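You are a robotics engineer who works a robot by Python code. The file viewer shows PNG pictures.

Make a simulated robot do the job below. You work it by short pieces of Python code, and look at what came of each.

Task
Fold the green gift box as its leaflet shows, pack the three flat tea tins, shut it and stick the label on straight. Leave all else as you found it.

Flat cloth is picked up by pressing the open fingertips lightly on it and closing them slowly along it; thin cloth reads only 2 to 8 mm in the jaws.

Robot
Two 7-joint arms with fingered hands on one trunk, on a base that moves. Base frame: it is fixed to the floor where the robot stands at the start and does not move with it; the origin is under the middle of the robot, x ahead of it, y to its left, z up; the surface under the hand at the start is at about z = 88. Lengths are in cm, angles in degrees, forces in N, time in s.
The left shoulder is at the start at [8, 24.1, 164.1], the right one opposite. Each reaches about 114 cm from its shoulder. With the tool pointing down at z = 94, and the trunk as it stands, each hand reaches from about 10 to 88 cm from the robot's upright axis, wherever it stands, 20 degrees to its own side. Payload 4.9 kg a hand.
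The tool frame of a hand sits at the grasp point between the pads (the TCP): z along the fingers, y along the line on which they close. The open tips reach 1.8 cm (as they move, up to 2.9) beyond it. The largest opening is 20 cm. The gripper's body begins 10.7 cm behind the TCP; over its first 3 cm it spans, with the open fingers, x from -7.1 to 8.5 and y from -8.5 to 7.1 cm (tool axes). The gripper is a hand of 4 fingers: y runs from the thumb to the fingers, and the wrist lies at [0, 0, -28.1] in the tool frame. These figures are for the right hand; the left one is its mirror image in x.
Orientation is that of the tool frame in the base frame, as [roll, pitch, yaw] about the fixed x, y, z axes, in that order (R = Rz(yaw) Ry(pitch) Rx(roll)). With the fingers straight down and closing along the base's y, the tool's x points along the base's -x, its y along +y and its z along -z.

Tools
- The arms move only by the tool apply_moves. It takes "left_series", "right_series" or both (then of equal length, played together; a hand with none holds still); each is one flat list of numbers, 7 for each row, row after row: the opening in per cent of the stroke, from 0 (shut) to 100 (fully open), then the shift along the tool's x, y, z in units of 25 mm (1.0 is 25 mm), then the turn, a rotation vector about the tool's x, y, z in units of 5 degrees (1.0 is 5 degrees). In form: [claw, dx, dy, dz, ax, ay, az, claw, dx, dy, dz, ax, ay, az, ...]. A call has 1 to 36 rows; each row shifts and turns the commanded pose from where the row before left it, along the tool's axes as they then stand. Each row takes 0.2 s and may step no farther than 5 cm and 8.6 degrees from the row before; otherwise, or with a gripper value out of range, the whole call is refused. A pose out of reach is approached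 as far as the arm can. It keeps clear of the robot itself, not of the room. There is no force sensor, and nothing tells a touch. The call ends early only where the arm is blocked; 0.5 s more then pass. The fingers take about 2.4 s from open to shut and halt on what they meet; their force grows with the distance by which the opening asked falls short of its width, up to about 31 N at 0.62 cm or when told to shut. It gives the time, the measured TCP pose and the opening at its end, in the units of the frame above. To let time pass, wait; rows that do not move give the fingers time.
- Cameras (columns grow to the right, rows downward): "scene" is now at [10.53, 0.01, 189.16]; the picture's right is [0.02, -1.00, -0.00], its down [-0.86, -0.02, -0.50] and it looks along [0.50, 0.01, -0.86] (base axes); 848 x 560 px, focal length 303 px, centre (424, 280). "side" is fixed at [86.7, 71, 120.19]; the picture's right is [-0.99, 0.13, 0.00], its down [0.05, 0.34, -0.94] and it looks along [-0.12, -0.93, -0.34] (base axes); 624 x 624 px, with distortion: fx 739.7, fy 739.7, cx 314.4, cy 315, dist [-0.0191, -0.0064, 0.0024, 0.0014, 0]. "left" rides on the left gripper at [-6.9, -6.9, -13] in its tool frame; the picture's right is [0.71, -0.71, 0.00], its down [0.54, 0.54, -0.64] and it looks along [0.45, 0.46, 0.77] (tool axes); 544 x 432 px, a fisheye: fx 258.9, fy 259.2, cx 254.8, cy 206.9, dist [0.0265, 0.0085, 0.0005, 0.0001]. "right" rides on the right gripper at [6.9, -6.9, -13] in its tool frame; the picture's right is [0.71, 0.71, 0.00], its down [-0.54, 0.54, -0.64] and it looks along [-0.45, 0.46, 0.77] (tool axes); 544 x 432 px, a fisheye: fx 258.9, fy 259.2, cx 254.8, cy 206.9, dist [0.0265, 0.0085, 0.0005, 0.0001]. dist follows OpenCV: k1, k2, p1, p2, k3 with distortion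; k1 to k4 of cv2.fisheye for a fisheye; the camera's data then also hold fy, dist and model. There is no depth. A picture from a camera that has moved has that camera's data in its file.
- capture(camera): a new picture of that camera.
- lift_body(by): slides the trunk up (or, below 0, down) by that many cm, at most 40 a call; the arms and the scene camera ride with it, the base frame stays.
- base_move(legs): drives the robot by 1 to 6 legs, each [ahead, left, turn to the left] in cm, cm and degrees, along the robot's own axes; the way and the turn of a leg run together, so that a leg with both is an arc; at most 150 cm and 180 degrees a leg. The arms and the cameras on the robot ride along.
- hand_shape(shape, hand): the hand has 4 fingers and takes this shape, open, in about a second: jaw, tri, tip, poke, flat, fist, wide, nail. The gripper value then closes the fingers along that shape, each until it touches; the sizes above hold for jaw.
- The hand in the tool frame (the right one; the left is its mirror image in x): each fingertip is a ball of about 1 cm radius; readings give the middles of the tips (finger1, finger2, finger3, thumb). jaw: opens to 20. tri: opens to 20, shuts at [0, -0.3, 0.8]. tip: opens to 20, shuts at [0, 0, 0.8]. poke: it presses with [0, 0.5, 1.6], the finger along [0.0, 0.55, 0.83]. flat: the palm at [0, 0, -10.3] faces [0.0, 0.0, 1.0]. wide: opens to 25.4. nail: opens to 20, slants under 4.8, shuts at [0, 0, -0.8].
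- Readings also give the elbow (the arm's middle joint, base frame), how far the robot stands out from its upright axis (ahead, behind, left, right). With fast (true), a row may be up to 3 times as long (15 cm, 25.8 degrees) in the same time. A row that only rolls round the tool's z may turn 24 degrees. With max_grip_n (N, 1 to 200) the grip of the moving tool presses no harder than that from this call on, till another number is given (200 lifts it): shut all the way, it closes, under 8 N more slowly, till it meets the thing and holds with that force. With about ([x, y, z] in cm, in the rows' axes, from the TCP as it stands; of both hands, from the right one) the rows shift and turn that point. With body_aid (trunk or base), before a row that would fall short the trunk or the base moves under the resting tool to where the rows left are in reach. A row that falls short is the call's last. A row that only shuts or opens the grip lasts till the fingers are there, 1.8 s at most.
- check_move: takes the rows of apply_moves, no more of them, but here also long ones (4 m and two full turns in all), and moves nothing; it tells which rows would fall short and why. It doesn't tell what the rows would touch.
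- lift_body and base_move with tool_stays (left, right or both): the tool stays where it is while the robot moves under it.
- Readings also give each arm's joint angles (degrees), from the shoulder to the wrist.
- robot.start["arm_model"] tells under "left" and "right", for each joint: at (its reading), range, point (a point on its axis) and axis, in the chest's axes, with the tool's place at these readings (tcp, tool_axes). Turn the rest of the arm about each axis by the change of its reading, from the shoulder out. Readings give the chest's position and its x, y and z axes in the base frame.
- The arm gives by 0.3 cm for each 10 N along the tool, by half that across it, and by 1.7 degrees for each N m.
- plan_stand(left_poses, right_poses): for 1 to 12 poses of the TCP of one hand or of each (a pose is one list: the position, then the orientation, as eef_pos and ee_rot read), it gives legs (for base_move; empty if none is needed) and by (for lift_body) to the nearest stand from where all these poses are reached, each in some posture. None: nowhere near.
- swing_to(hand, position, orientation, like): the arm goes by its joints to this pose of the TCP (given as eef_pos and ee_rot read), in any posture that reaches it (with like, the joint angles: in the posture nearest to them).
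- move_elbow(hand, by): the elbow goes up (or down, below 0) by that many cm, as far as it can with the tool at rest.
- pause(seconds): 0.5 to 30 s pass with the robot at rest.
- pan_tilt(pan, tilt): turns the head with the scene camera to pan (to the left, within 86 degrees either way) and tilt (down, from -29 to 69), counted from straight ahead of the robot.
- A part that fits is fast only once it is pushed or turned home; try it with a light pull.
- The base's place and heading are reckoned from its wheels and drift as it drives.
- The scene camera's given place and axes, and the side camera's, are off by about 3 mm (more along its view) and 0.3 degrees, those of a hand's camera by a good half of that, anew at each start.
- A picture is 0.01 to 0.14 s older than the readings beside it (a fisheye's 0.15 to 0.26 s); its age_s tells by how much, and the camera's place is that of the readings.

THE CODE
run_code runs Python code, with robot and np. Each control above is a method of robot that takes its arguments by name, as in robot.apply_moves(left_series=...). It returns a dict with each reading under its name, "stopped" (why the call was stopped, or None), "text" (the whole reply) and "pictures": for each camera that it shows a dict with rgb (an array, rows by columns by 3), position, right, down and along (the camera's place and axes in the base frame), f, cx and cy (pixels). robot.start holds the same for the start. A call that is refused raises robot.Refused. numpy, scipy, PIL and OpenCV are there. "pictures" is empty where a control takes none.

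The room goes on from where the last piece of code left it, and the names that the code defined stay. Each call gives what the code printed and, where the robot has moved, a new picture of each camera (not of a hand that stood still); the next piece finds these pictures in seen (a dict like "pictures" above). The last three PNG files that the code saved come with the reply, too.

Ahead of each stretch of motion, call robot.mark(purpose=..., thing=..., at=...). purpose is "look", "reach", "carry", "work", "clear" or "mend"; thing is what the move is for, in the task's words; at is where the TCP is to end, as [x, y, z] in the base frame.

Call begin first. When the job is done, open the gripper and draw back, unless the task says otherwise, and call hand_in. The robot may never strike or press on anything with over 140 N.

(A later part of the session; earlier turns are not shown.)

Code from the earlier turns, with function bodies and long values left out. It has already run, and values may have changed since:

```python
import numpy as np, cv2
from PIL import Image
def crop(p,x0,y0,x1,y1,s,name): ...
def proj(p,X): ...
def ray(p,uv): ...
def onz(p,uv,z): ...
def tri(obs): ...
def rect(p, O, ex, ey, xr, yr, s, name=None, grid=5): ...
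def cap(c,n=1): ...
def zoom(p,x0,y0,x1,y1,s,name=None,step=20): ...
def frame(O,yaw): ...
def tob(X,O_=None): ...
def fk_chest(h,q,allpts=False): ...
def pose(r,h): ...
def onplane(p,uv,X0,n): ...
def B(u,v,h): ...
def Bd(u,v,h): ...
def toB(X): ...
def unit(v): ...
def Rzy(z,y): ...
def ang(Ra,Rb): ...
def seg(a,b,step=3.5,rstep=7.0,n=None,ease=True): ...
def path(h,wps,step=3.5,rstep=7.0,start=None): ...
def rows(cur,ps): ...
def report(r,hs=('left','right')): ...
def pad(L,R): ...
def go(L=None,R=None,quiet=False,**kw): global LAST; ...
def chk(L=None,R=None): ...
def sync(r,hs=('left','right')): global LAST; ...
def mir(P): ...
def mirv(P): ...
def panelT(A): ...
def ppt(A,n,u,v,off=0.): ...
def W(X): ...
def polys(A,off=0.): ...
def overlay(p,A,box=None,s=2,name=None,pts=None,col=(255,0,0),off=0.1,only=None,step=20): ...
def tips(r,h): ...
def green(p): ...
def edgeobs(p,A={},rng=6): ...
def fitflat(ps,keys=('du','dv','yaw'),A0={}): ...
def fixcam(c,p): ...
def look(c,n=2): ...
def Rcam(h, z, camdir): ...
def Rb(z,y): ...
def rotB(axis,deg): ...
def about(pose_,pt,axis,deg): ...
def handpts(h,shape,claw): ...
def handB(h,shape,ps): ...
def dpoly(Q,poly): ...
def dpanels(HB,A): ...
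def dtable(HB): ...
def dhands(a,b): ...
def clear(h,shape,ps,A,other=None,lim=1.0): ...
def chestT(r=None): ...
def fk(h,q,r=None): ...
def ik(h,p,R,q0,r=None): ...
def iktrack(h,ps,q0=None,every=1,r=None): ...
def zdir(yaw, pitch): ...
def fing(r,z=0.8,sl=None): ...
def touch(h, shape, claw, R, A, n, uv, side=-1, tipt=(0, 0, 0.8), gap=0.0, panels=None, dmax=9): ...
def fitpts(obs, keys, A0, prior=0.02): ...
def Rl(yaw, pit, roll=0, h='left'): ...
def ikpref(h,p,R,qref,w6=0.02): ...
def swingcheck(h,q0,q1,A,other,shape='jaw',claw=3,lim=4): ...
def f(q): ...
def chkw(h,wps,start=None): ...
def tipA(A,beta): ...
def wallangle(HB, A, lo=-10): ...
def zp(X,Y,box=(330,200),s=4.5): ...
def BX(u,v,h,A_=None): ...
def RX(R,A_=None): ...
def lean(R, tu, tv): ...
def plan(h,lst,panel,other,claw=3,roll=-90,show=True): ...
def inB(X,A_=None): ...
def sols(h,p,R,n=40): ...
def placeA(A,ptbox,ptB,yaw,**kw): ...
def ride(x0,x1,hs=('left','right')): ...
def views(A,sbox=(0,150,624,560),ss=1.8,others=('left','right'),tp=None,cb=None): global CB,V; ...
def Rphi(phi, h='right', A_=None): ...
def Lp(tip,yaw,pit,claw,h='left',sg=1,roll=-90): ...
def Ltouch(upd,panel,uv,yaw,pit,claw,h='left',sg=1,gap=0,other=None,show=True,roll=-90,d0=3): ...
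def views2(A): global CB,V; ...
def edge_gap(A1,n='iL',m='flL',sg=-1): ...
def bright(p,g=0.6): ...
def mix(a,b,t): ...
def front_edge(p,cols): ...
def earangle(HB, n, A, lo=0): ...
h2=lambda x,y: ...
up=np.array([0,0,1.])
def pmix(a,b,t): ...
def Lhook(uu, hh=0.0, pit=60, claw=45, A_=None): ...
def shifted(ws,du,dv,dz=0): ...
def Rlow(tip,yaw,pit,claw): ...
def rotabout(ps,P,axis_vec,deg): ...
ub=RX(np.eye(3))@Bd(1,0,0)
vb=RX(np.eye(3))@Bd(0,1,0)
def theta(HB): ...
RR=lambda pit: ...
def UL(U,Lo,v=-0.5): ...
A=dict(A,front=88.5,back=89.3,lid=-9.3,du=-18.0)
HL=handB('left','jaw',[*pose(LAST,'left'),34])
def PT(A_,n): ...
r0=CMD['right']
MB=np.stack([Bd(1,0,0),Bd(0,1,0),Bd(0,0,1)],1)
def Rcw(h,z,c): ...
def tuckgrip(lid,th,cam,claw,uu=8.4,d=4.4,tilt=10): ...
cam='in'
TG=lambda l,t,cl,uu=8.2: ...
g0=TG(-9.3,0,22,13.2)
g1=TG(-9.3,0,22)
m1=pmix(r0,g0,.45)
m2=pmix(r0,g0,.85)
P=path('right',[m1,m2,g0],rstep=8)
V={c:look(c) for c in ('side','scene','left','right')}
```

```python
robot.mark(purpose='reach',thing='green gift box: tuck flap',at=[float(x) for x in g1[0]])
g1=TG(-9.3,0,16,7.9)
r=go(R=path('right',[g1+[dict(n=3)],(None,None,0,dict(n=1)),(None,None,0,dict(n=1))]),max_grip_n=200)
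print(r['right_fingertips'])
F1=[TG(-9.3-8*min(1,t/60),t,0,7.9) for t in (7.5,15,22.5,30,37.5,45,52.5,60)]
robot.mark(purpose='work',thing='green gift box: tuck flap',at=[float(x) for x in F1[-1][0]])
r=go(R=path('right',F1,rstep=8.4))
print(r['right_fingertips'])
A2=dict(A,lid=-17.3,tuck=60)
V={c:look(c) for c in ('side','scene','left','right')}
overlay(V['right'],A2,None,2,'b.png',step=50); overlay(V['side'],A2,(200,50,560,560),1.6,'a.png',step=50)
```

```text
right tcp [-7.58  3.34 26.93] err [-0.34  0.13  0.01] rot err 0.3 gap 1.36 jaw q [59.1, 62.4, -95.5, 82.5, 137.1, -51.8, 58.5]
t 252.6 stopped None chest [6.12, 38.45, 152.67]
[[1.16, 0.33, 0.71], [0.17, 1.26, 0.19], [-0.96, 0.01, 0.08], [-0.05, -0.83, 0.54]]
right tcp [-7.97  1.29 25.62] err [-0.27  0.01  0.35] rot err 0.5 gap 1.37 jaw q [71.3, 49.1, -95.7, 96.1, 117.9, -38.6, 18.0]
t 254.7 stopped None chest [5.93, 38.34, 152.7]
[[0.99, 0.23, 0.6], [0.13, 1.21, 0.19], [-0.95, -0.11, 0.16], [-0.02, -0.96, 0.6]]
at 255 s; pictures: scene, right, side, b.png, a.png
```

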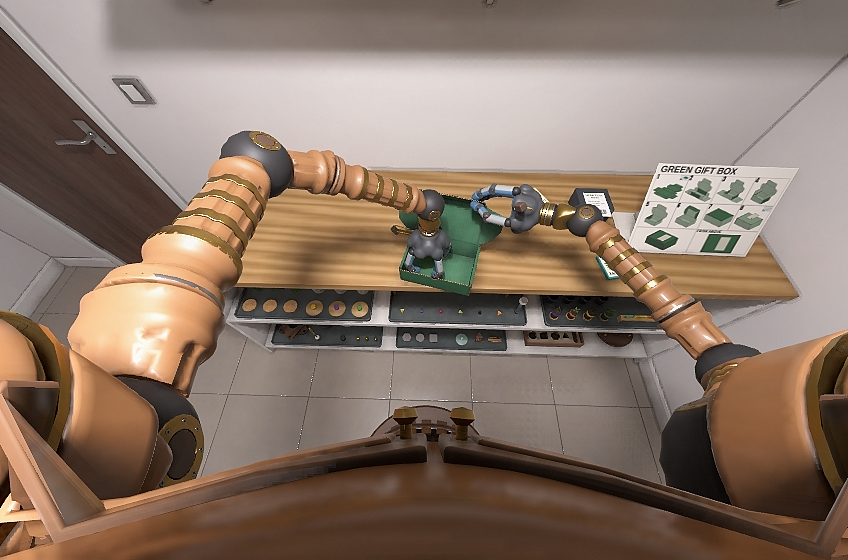

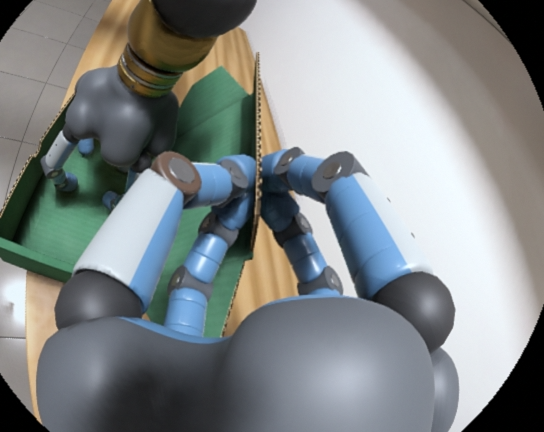

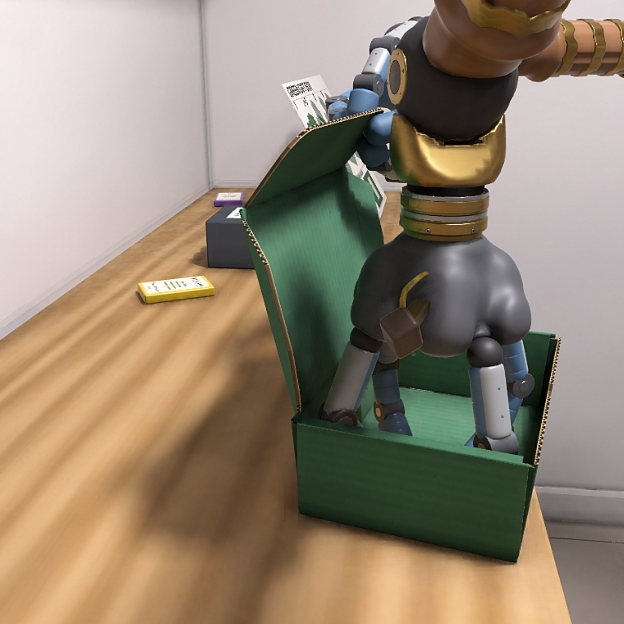

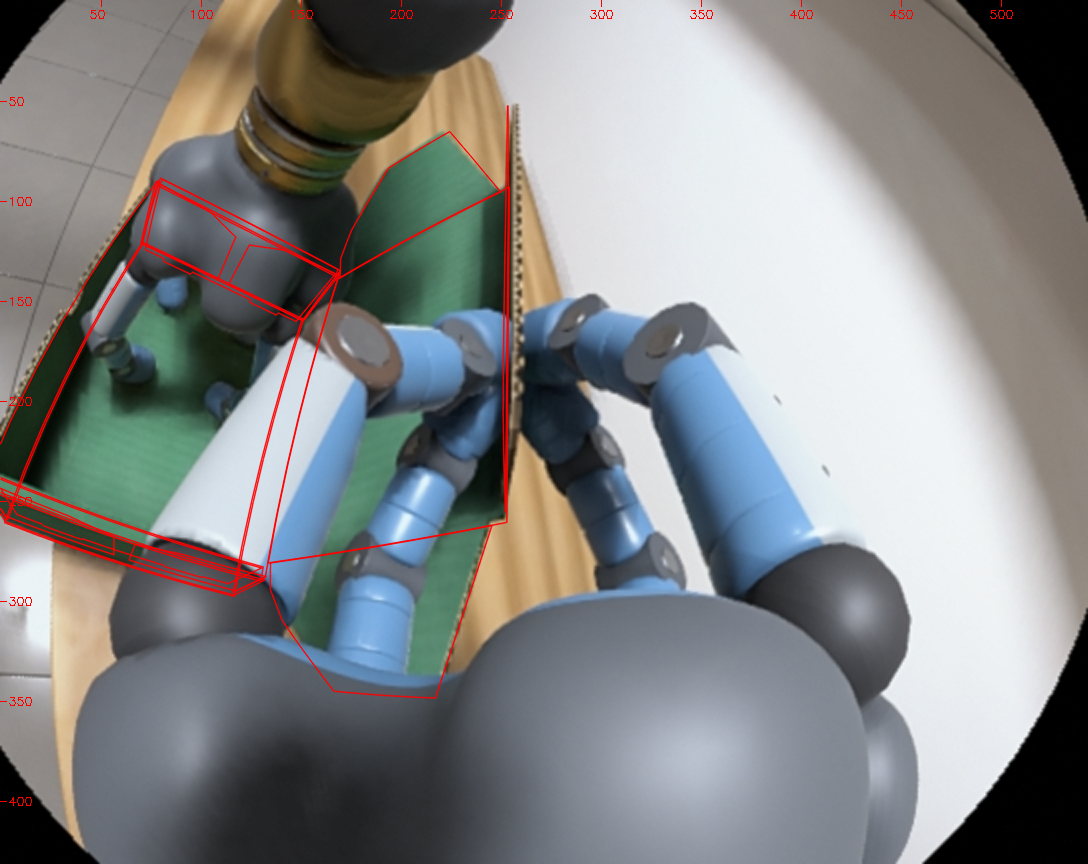

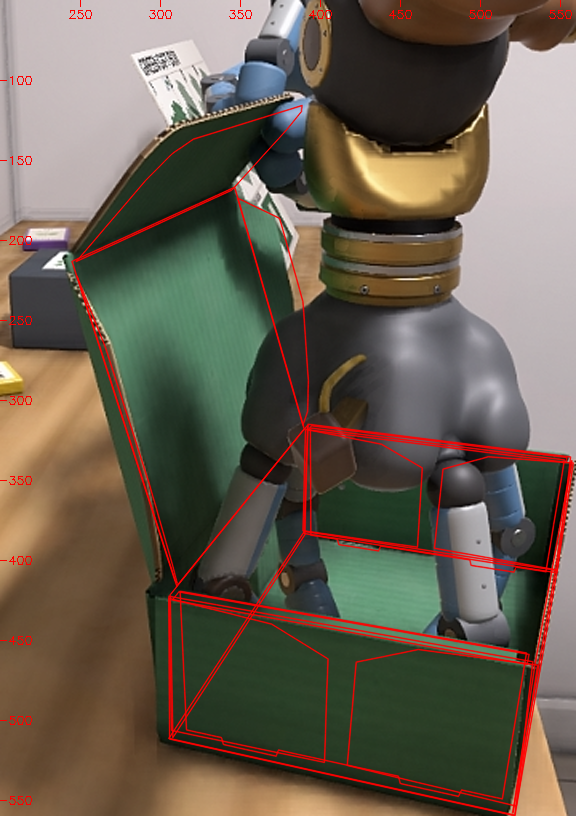

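```python
def TGu(l,t,cl,uu=7.9,dz=0.25):
    w=TG(l,t,cl,uu); w[0]=w[0]+dz*up; return w
F2=[TGu(-17.3,t,0) for t in (68,76,84,92,100,107,114,120)]
robot.mark(purpose='work',thing='green gift box: tuck flap',at=[float(x) for x in F2[-1][0]])
r=go(R=path('right',F2,rstep=8.4))
print(r['right_fingertips']); report(r,['left'])
A2=dict(A,lid=-17.3,tuck=118)
V={c:look(c) for c in ('side','scene','left','right')}
overlay(V['right'],A2,None,2,'b.png',step=50); overlay(V['side'],A2,(200,50,560,560),1.6,'a.png',step=50)
```

```text
right tcp [-8.35 -0.1  21.01] err [-0.31  0.05  0.01] rot err 0.4 gap 1.37 jaw q [79.0, 22.1, -85.2, 88.0, 116.5, -52.4, -59.0]
t 256.8 stopped None chest [6.06, 38.29, 152.75]
[[0.99, 0.23, 0.6], [0.13, 1.21, 0.19], [-0.98, -0.14, 0.22], [-0.02, -0.96, 0.6]]
left tcp [-22.07  -4.56   2.27] err [-0.08  0.26  0.92] rot err 0.3 gap 6.75 jaw q [11.7, 81.0, -125.9, 77.5, -92.1, 52.8, 100.2]
t 256.8 stopped None chest [6.06, 38.29, 152.75]
at 257 s; pictures: scene, right, side, b.png, a.png
```

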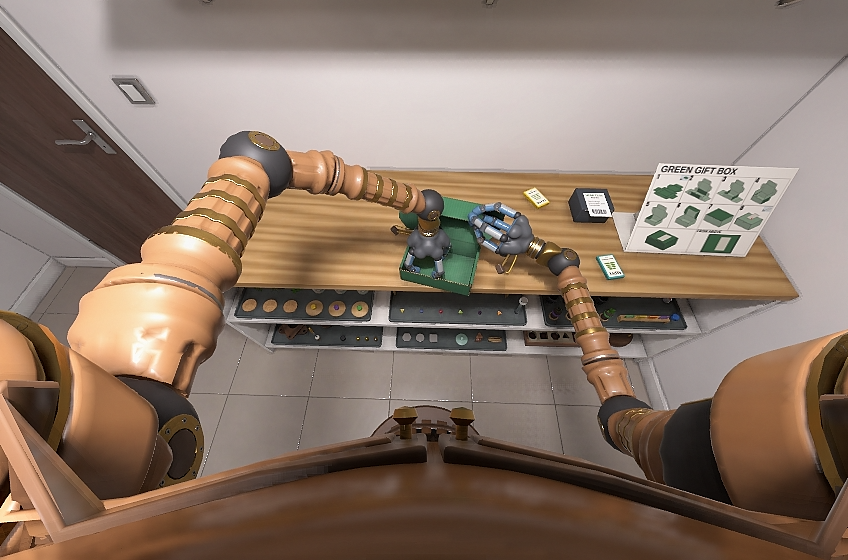

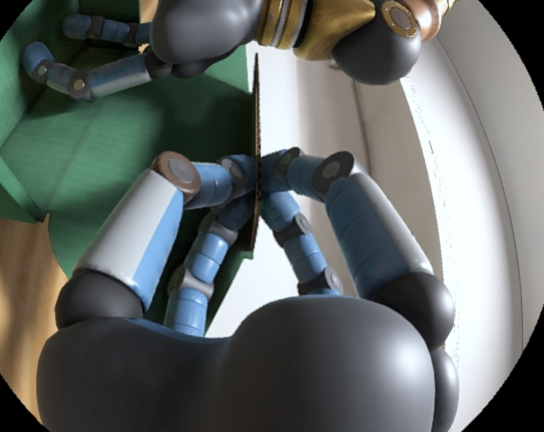

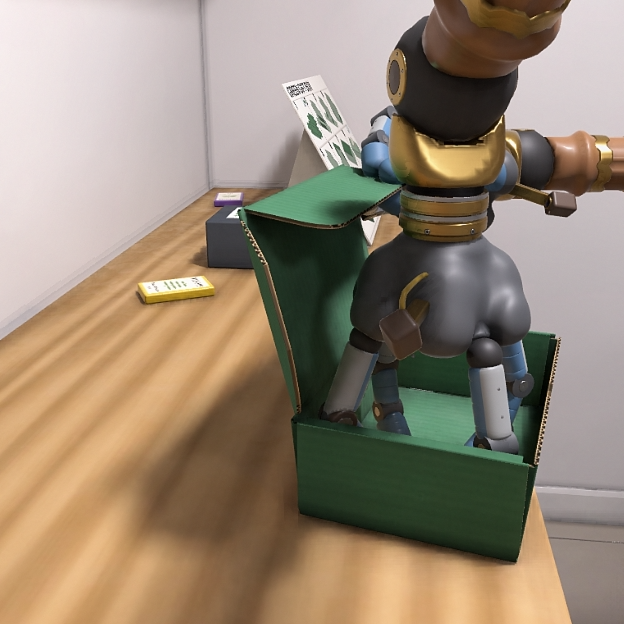

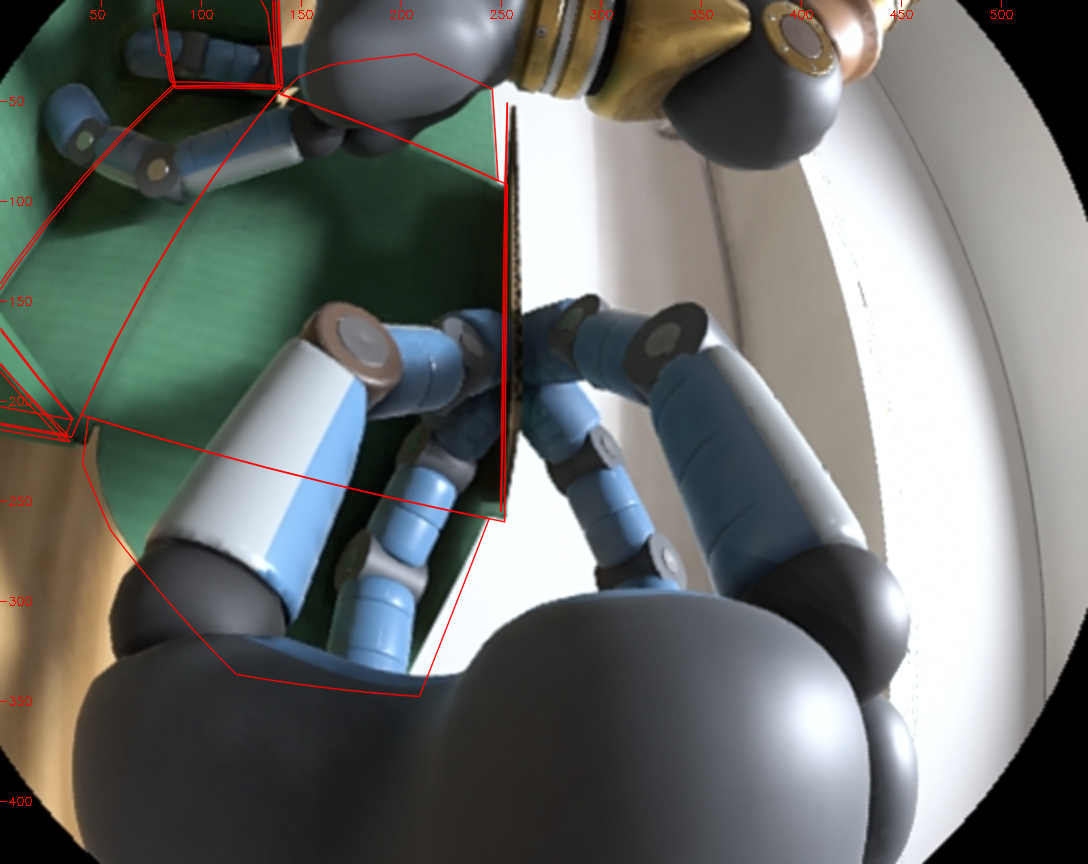

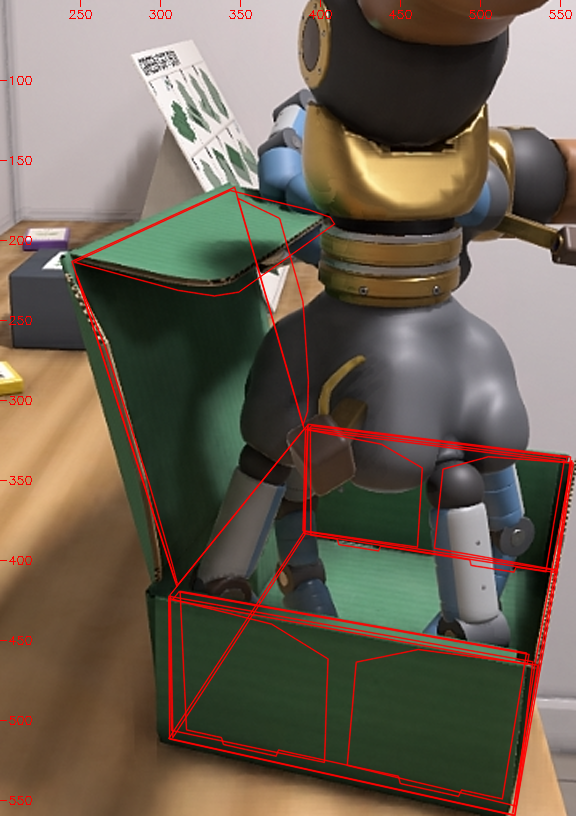

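```python
F3=[TGu(-17.3+6*(120-t)/48,t,0) for t in (112,104,96,88,80,72)]
o1=TGu(-11,68,20); o2=TGu(-11,68,20,13.0)
A=dict(A,tuck=62)
lst=[(dict(flR=0,lid=-9.3),(15.3,24.6),(-114,25)),(dict(flR=15,lid=-5),(15.3,24.6),(-112,25)),(dict(flR=40,lid=-4),(15.3,24.6),(-106,25)),(dict(flR=65,lid=-5),(15.3,24.6),(-99,25)),(dict(flR=90,lid=-7),(15.1,24.6),(-93,25)),(dict(flR=116,lid=-8),(15.0,24.6),(-88,25))]
PFl=plan('right',lst,'flR',HL,3,90)
pre=[PFl[0][0]+1.2*vb+0.5*ub,PFl[0][1],3]
m1=pmix(o2,pre,.55); m1[0]=BX(17.5,12.5,24); m1[2]=6
P=path('right',[o2,m1,pre],start=o1,rstep=8,step=3)
for w in P: print(inB(w[0]).round(1),round(w[2]),clear('right','jaw',w,A,HL,1.2))
print(chkw('right',F3+[o1,o2,m1,pre]+PFl))
```

```text
{'flR': 0, 'lid': -9.3} 3.1 [16.  12.8 16.7]  flR:-0.0(f1m@16.9,27.0-) hands:15.0(f1d/palm)
{'flR': 15, 'lid': -5} 2.5 [16.5 10.3 17.2]  flR:-0.0(f1m@17.3,27.2-) hands:14.3(f1d/palm)
{'flR': 40, 'lid': -4} 2.1 [16.3  7.5 17.4]  flR:-0.0(f1d@15.9,25.3-) hands:13.0(f1d/palm)
{'flR': 65, 'lid': -5} 1.8 [15.1  5.6 17.6]  flR:-0.0(f1d@16.1,25.3-) hands:11.3(f1d/palm)
{'flR': 90, 'lid': -7} 1.6 [13.2  4.8 17.8]  flR:-0.0(f2d@14.3,25.5-) hands:9.2(f1d/palm)
{'flR': 116, 'lid': -8} 1.8 [11.3  4.7 17.9]  flR:-0.0(f2d@14.4,25.6-) hands:7.3(f1d/palm)
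[10.9  6.9 25. ] 20  tuck:0.7(f3d@10.8,32.1+) hands:9.0(thd/palm)
[13.5  6.9 25. ] 20  hands:11.0(thd/palm)
[14.3  8.  24.8] 17  flR:0.5(f3m@16.4,28.5+) hands:12.2(thd/palm)
[15.1  9.1 24.6] 14  flR:0.5(f3d@16.3,29.3+) hands:13.4(thd/palm)
[15.9 10.3 24.4] 12  hands:14.6(thd/palm)
[16.7 11.4 24.2] 9  hands:16.0(thd/palm)
[17.5 12.5 24. ] 6  hands:17.3(thd/palm)
[17.2 12.9 22.2] 5  flR:1.0(thd@17.8,28.9-) hands:17.0(thd/palm)
[17.  13.3 20.3] 4  flR:0.8(thd@17.7,27.2-) hands:16.5(f1d/palm)
[16.7 13.7 18.5] 4  flR:1.0(f1d@17.0,28.5-) hands:16.2(f1d/palm)
[16.5 14.  16.7] 3  flR:1.1(f1m@17.4,27.2-) hands:16.0(f1d/palm)
every row is in reach
at 257 s; pictures: scene, side
```

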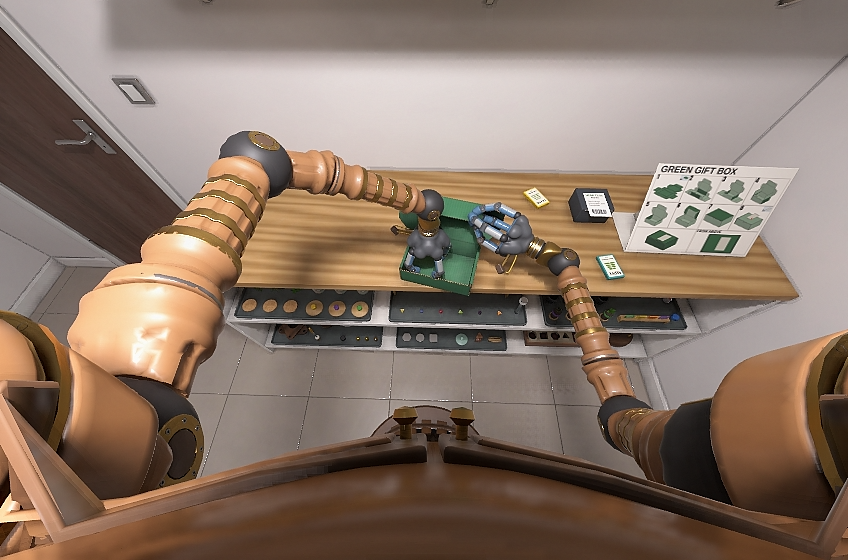

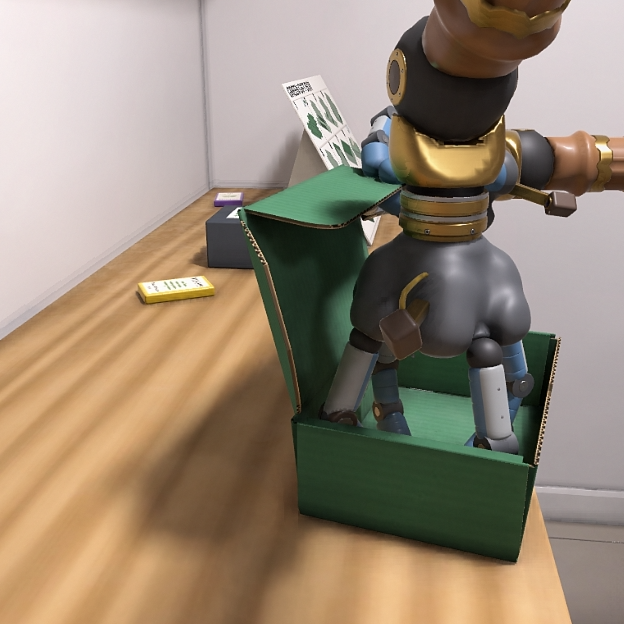

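```python
robot.mark(purpose='clear',thing='green gift box: tuck flap',at=[float(x) for x in o2[0]])
r=go(R=path('right',F3,rstep=8.4)+path('right',[(None,None,20,dict(n=1)),o1+[dict(n=2)]],start=F3[-1]))
m0=pmix(o2,pre,.15); m0[0]=BX(15,8.2,26); m0[2]=14
m1=pmix(o2,pre,.6); m1[0]=BX(17.8,13,24); m1[2]=4
robot.mark(purpose='reach',thing='green gift box: right lid flap',at=[float(x) for x in pre[0]])
r=go(R=path('right',[o2,m0,m1,pre],rstep=8,step=3))
V={c:look(c) for c in ('side','scene','left','right')}
overlay(V['right'],A,None,2,'b.png',step=50); overlay(V['side'],A,(200,50,560,560),1.6,'a.png',step=50)
```

```text
right tcp [-8.17 -0.9  24.94] err [ 0.09  0.12 -0.11] rot err 0.4 gap 3.96 jaw q [78.0, 42.0, -97.2, 100.1, 112.2, -38.7, 4.3]
t 259.7 stopped None chest [6.0, 38.33, 152.59]
right tcp [ 1.2   4.08 16.72] err [-0.08  0.01  0.05] rot err 0.5 gap 0.98 jaw q [39.0, 58.7, -77.3, 39.1, 124.3, -90.9, -64.0]
t 262.5 stopped None chest [6.15, 38.2, 152.8]
at 262 s; pictures: scene, right, side, b.png, a.png
```

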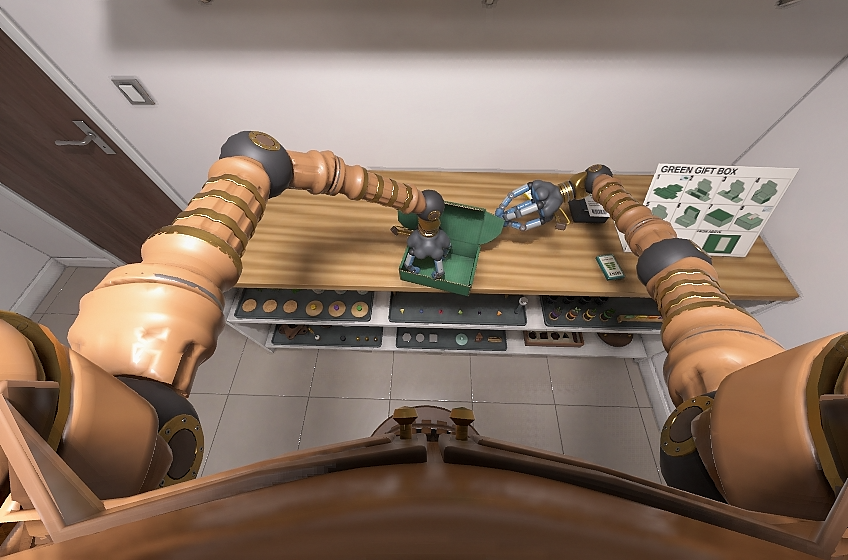

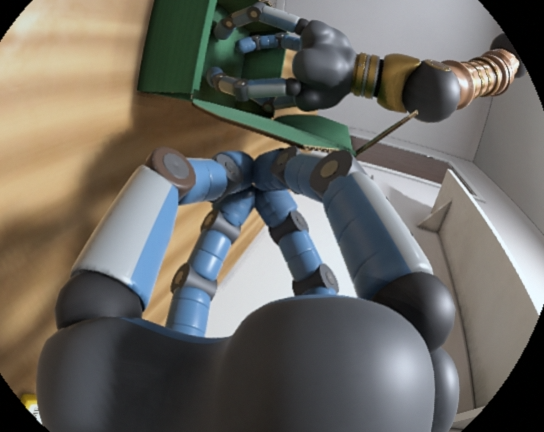

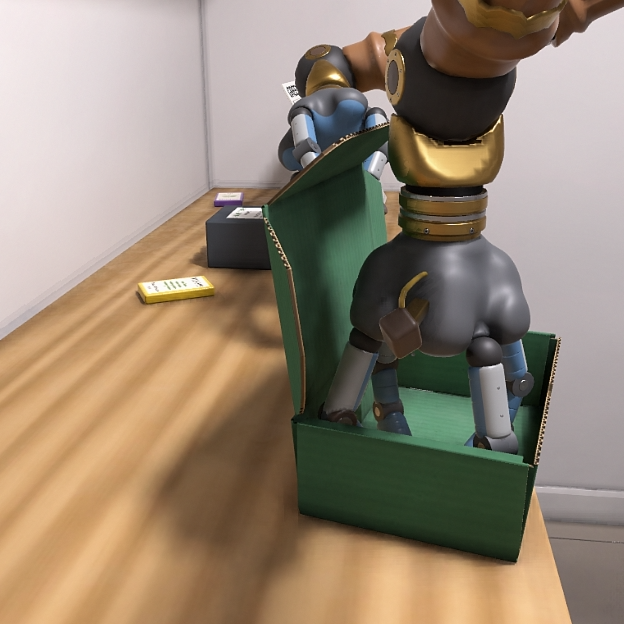

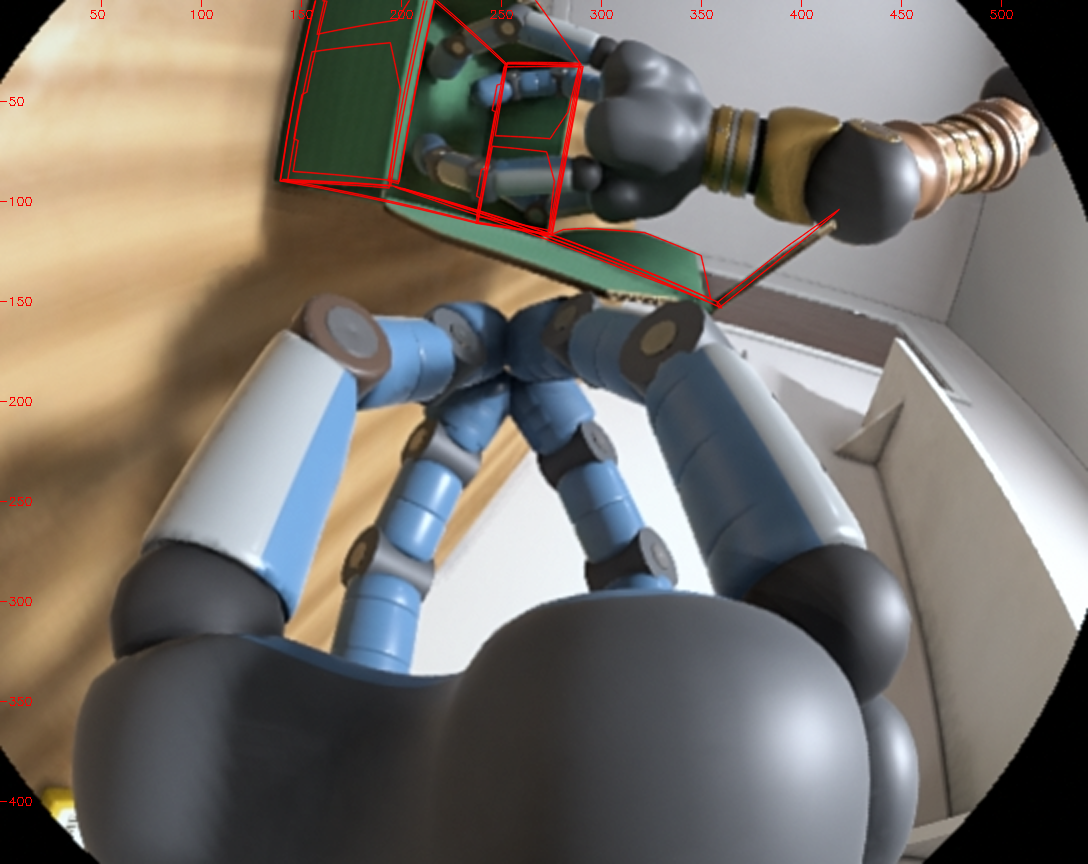

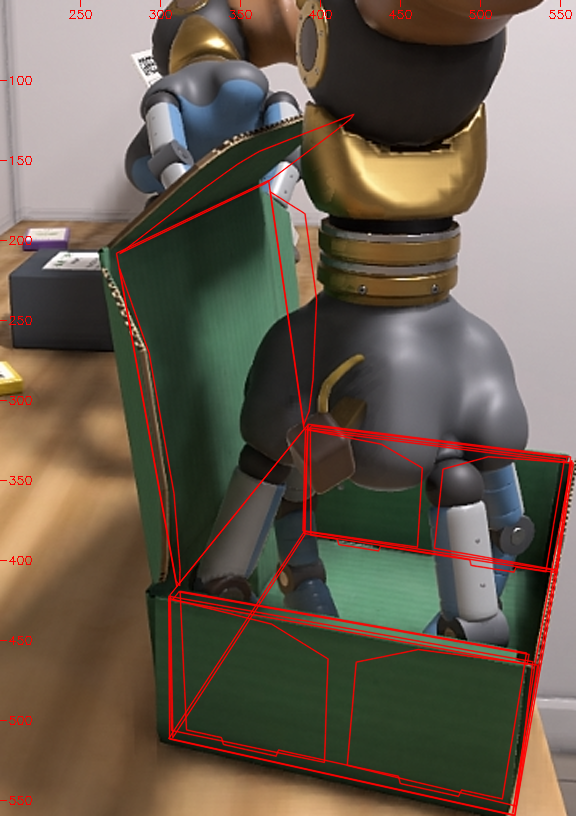

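```python
robot.mark(purpose='work',thing='green gift box: right lid flap',at=[float(x) for x in PFl[-1][0]])
r=go(R=path('right',PFl[:4],step=1.5))
A2=dict(A,tuck=60,flR=65,lid=-5)
V={c:look(c) for c in ('side','scene','left','right')}
overlay(V['right'],A2,None,2,'b.png',step=50); overlay(V['scene'],A2,(370,150,530,300),6,'c.png')
```

```text
right tcp [-2.04 -3.79 17.63] err [-0.01  0.06 -0.01] rot err 0.4 gap 0.51 jaw q [66.7, 49.0, -88.4, 82.1, 113.5, -69.2, -39.3]
t 264.4 stopped None chest [6.01, 38.23, 152.58]
at 264 s; pictures: scene, right, side, b.png, c.png
```

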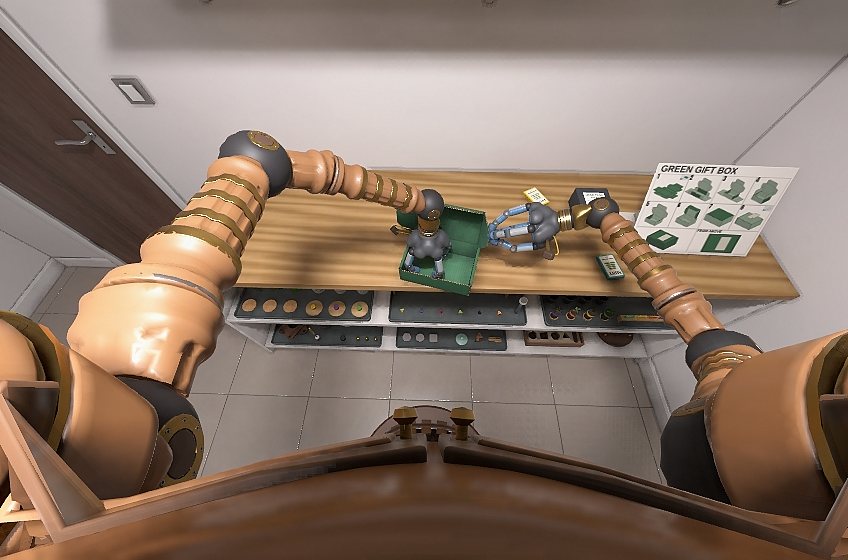

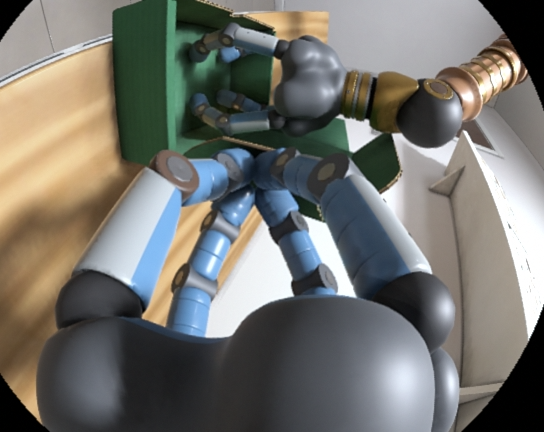

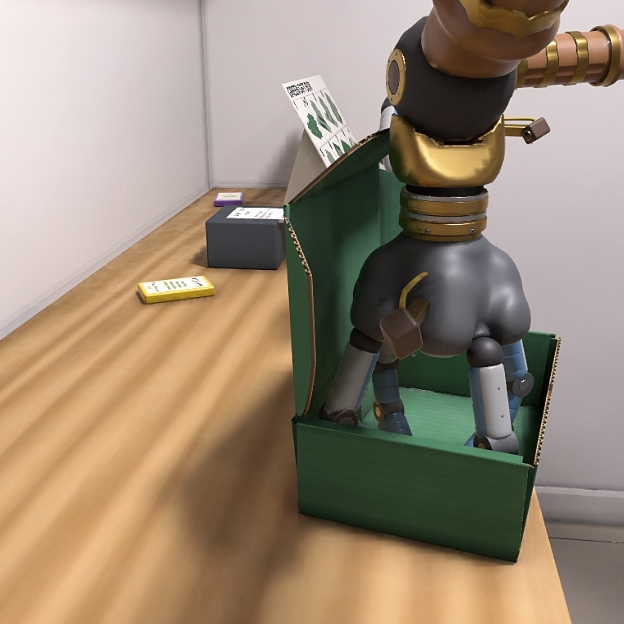

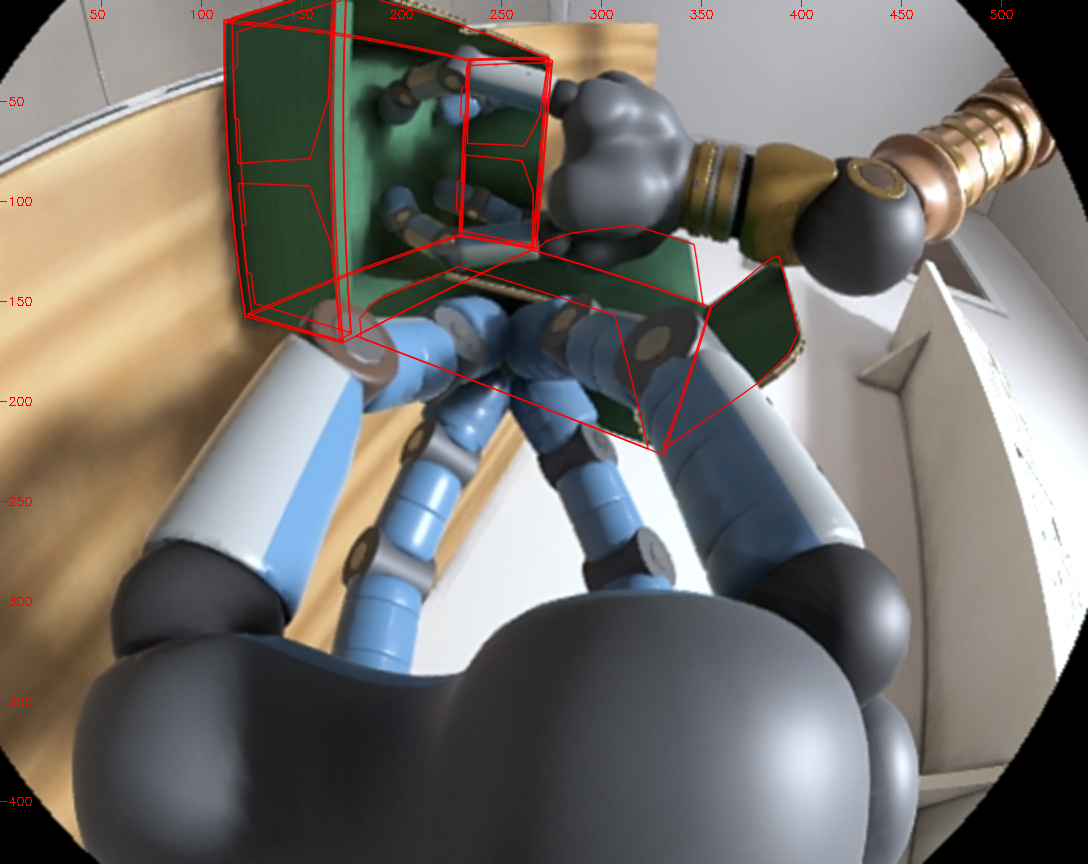

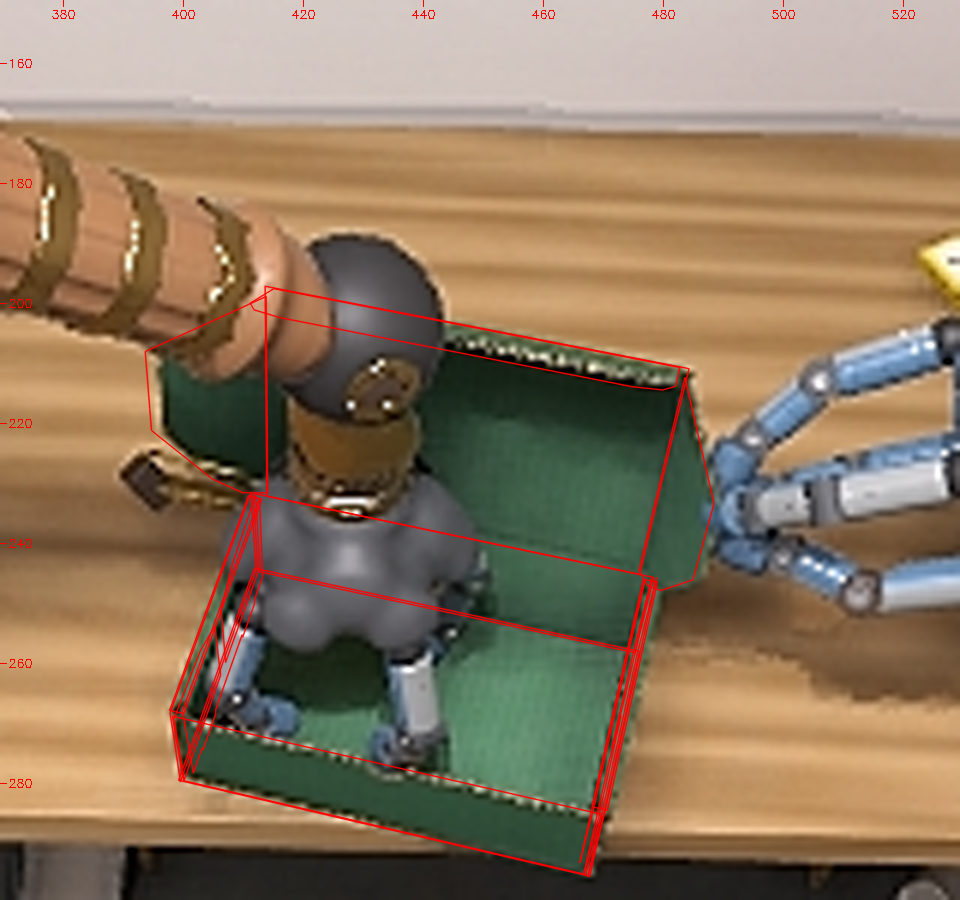

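```python
lst=[(dict(flR=90,lid=-5.5),(15.0,24.6),(-93,25)),(dict(flR=120,lid=-6.5),(14.9,24.6),(-88,25))]
PF2=plan('right',lst,'flR',HL,3,90)
robot.mark(purpose='work',thing='green gift box: right lid flap',at=[float(x) for x in PF2[-1][0]])
r=go(R=path('right',PF2,step=1.3))
A2=dict(A,tuck=60,flR=115,lid=-6)
a_=overlay(look('right'),A2,None,1.5,step=50); b_=overlay(look('scene'),A2,(390,170,520,278),6)
Image.fromarray(np.hstack([a_,b_[:a_.shape[0]]])).save('b.png')
back=[BX(19,4,19),RR(32),12]
robot.mark(purpose='clear',thing='green gift box: right lid flap',at=[float(x) for x in back[0]])
r=go(R=path('right',[back],step=2.6))
A=dict(A,tuck=60,flR=60)
V={c:look(c) for c in ('side','scene','left','right')}
overlay(V['right'],A,None,1.5,'a.png',step=50); overlay(V['scene'],A,(370,150,530,300),6,'c.png')
```

```text
{'flR': 90, 'lid': -5.5} 1.6 [13.2  4.7 17.8]  flR:-0.0(f2d@14.2,25.5-) hands:9.1(f1d/palm)
{'flR': 120, 'lid': -6.5} 1.9 [11.1  4.5 17.8]  flR:-0.0(f2d@14.4,25.5-) hands:7.0(f1d/palm)
right tcp [-6.25 -4.01 17.77] err [-0.11 -0.04 -0.08] rot err 0.5 gap 0.62 jaw q [73.0, 45.2, -93.7, 93.7, 104.3, -55.9, -26.8]
t 265.7 stopped None chest [5.98, 38.28, 152.59]
right tcp [ 1.32 -6.3  18.97] err [-0.09 -0.   -0.03] rot err 0.2 gap 2.32 jaw q [77.9, 51.5, -95.0, 96.1, 104.2, -61.5, -25.4]
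t 267.0 stopped None chest [6.06, 38.13, 152.77]
at 267 s; pictures: scene, right, side, b.png, a.png, c.png
```

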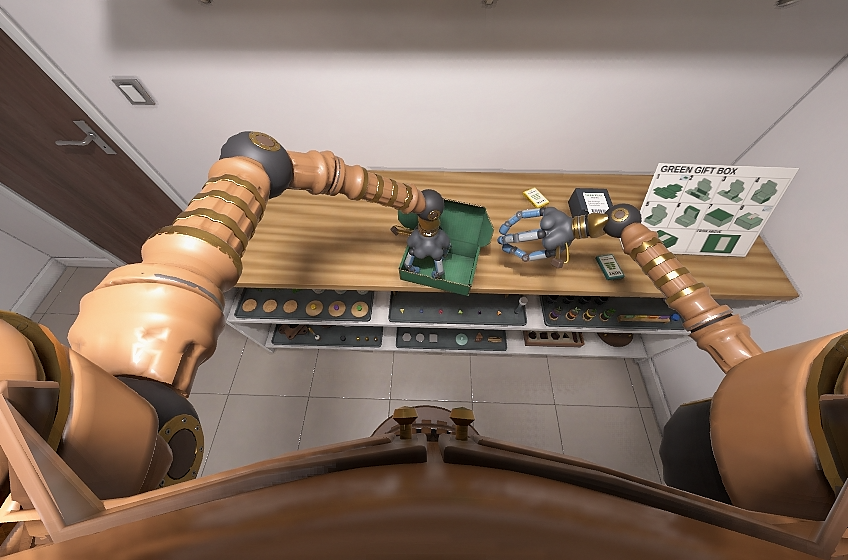

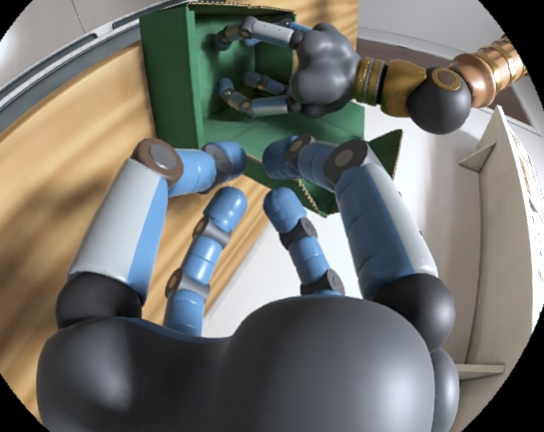

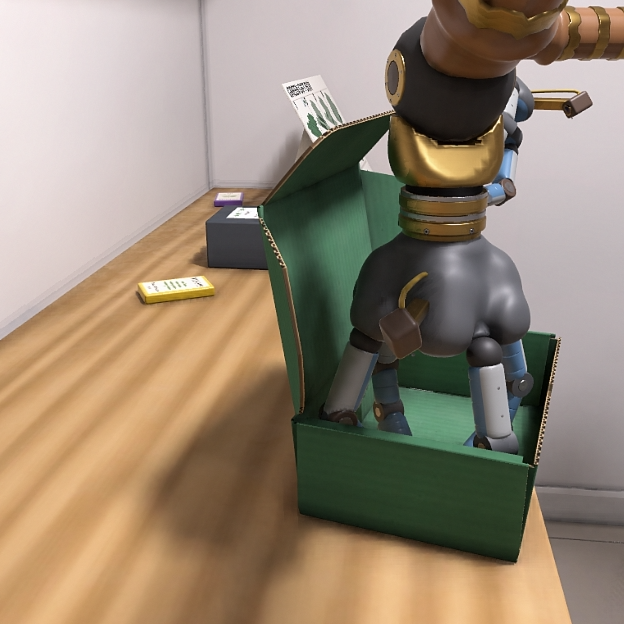

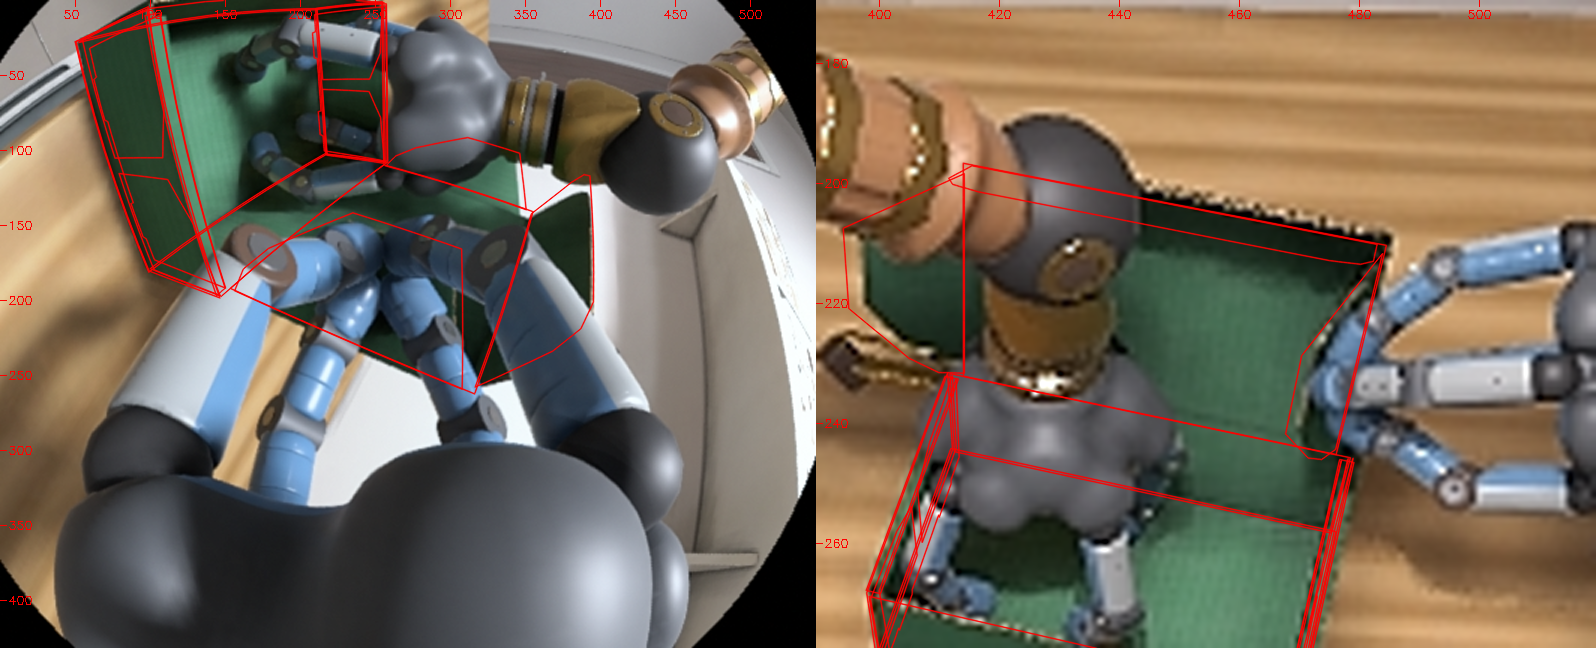

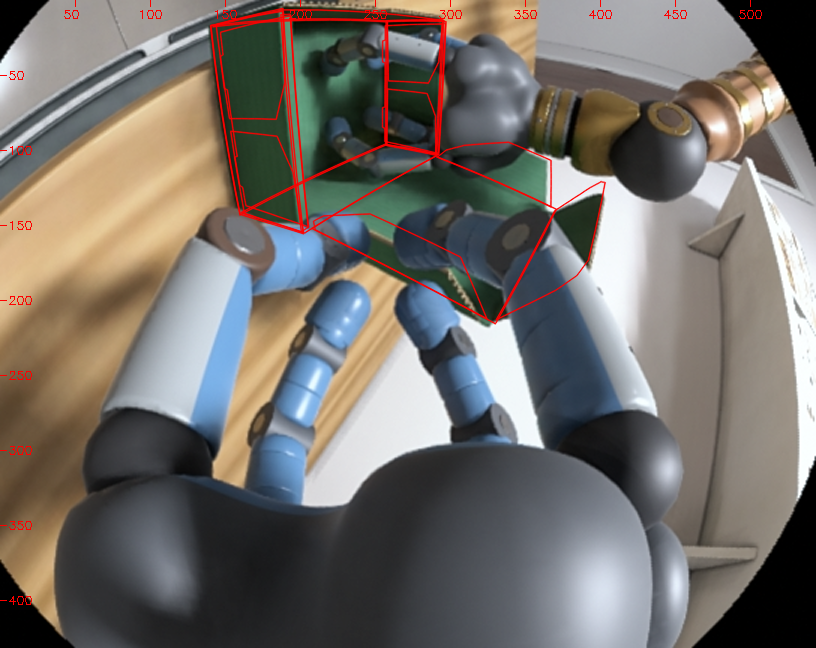

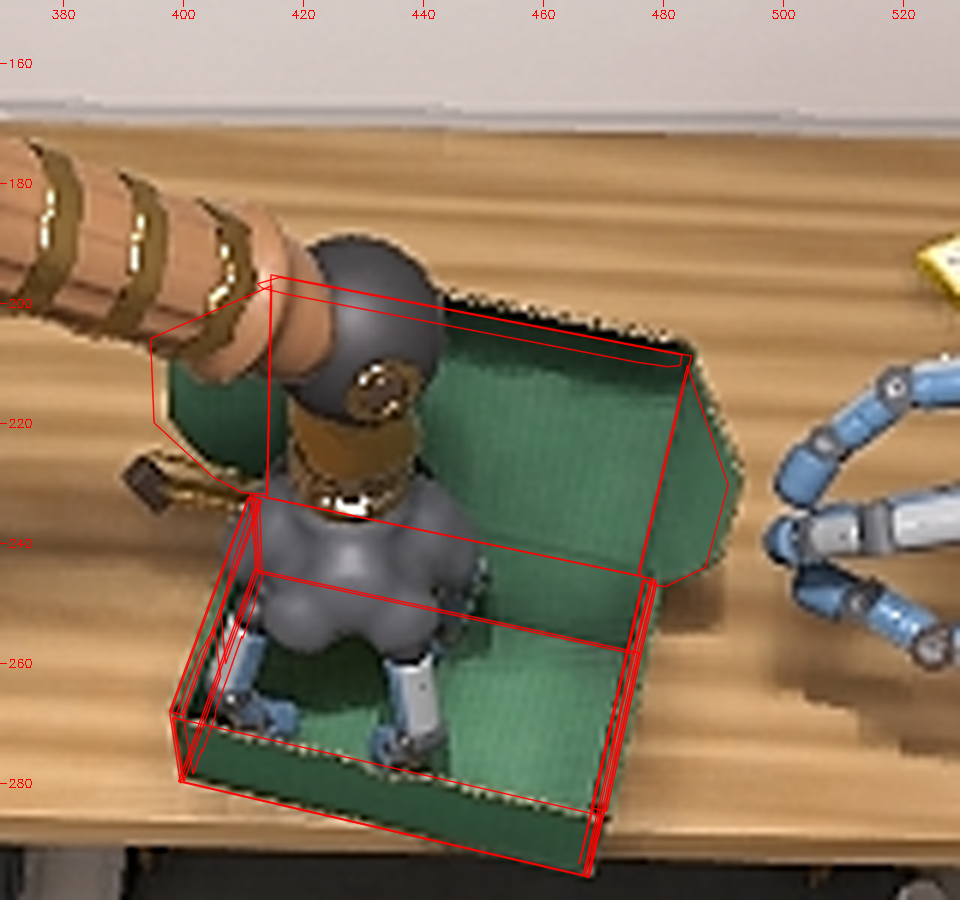

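```python
A=dict(A,tuck=52,flR=52,flL=33)
S=V['scene']
zoom(S,500,120,848,480,3,'a.png')
zoom(V['side'],180,60,400,290,4,'b.png')
print(toB(np.array(S['position'])))
```

```text
[-21.02323941 -61.7837696   89.82      ]
at 267 s; pictures: a.png, b.png
```

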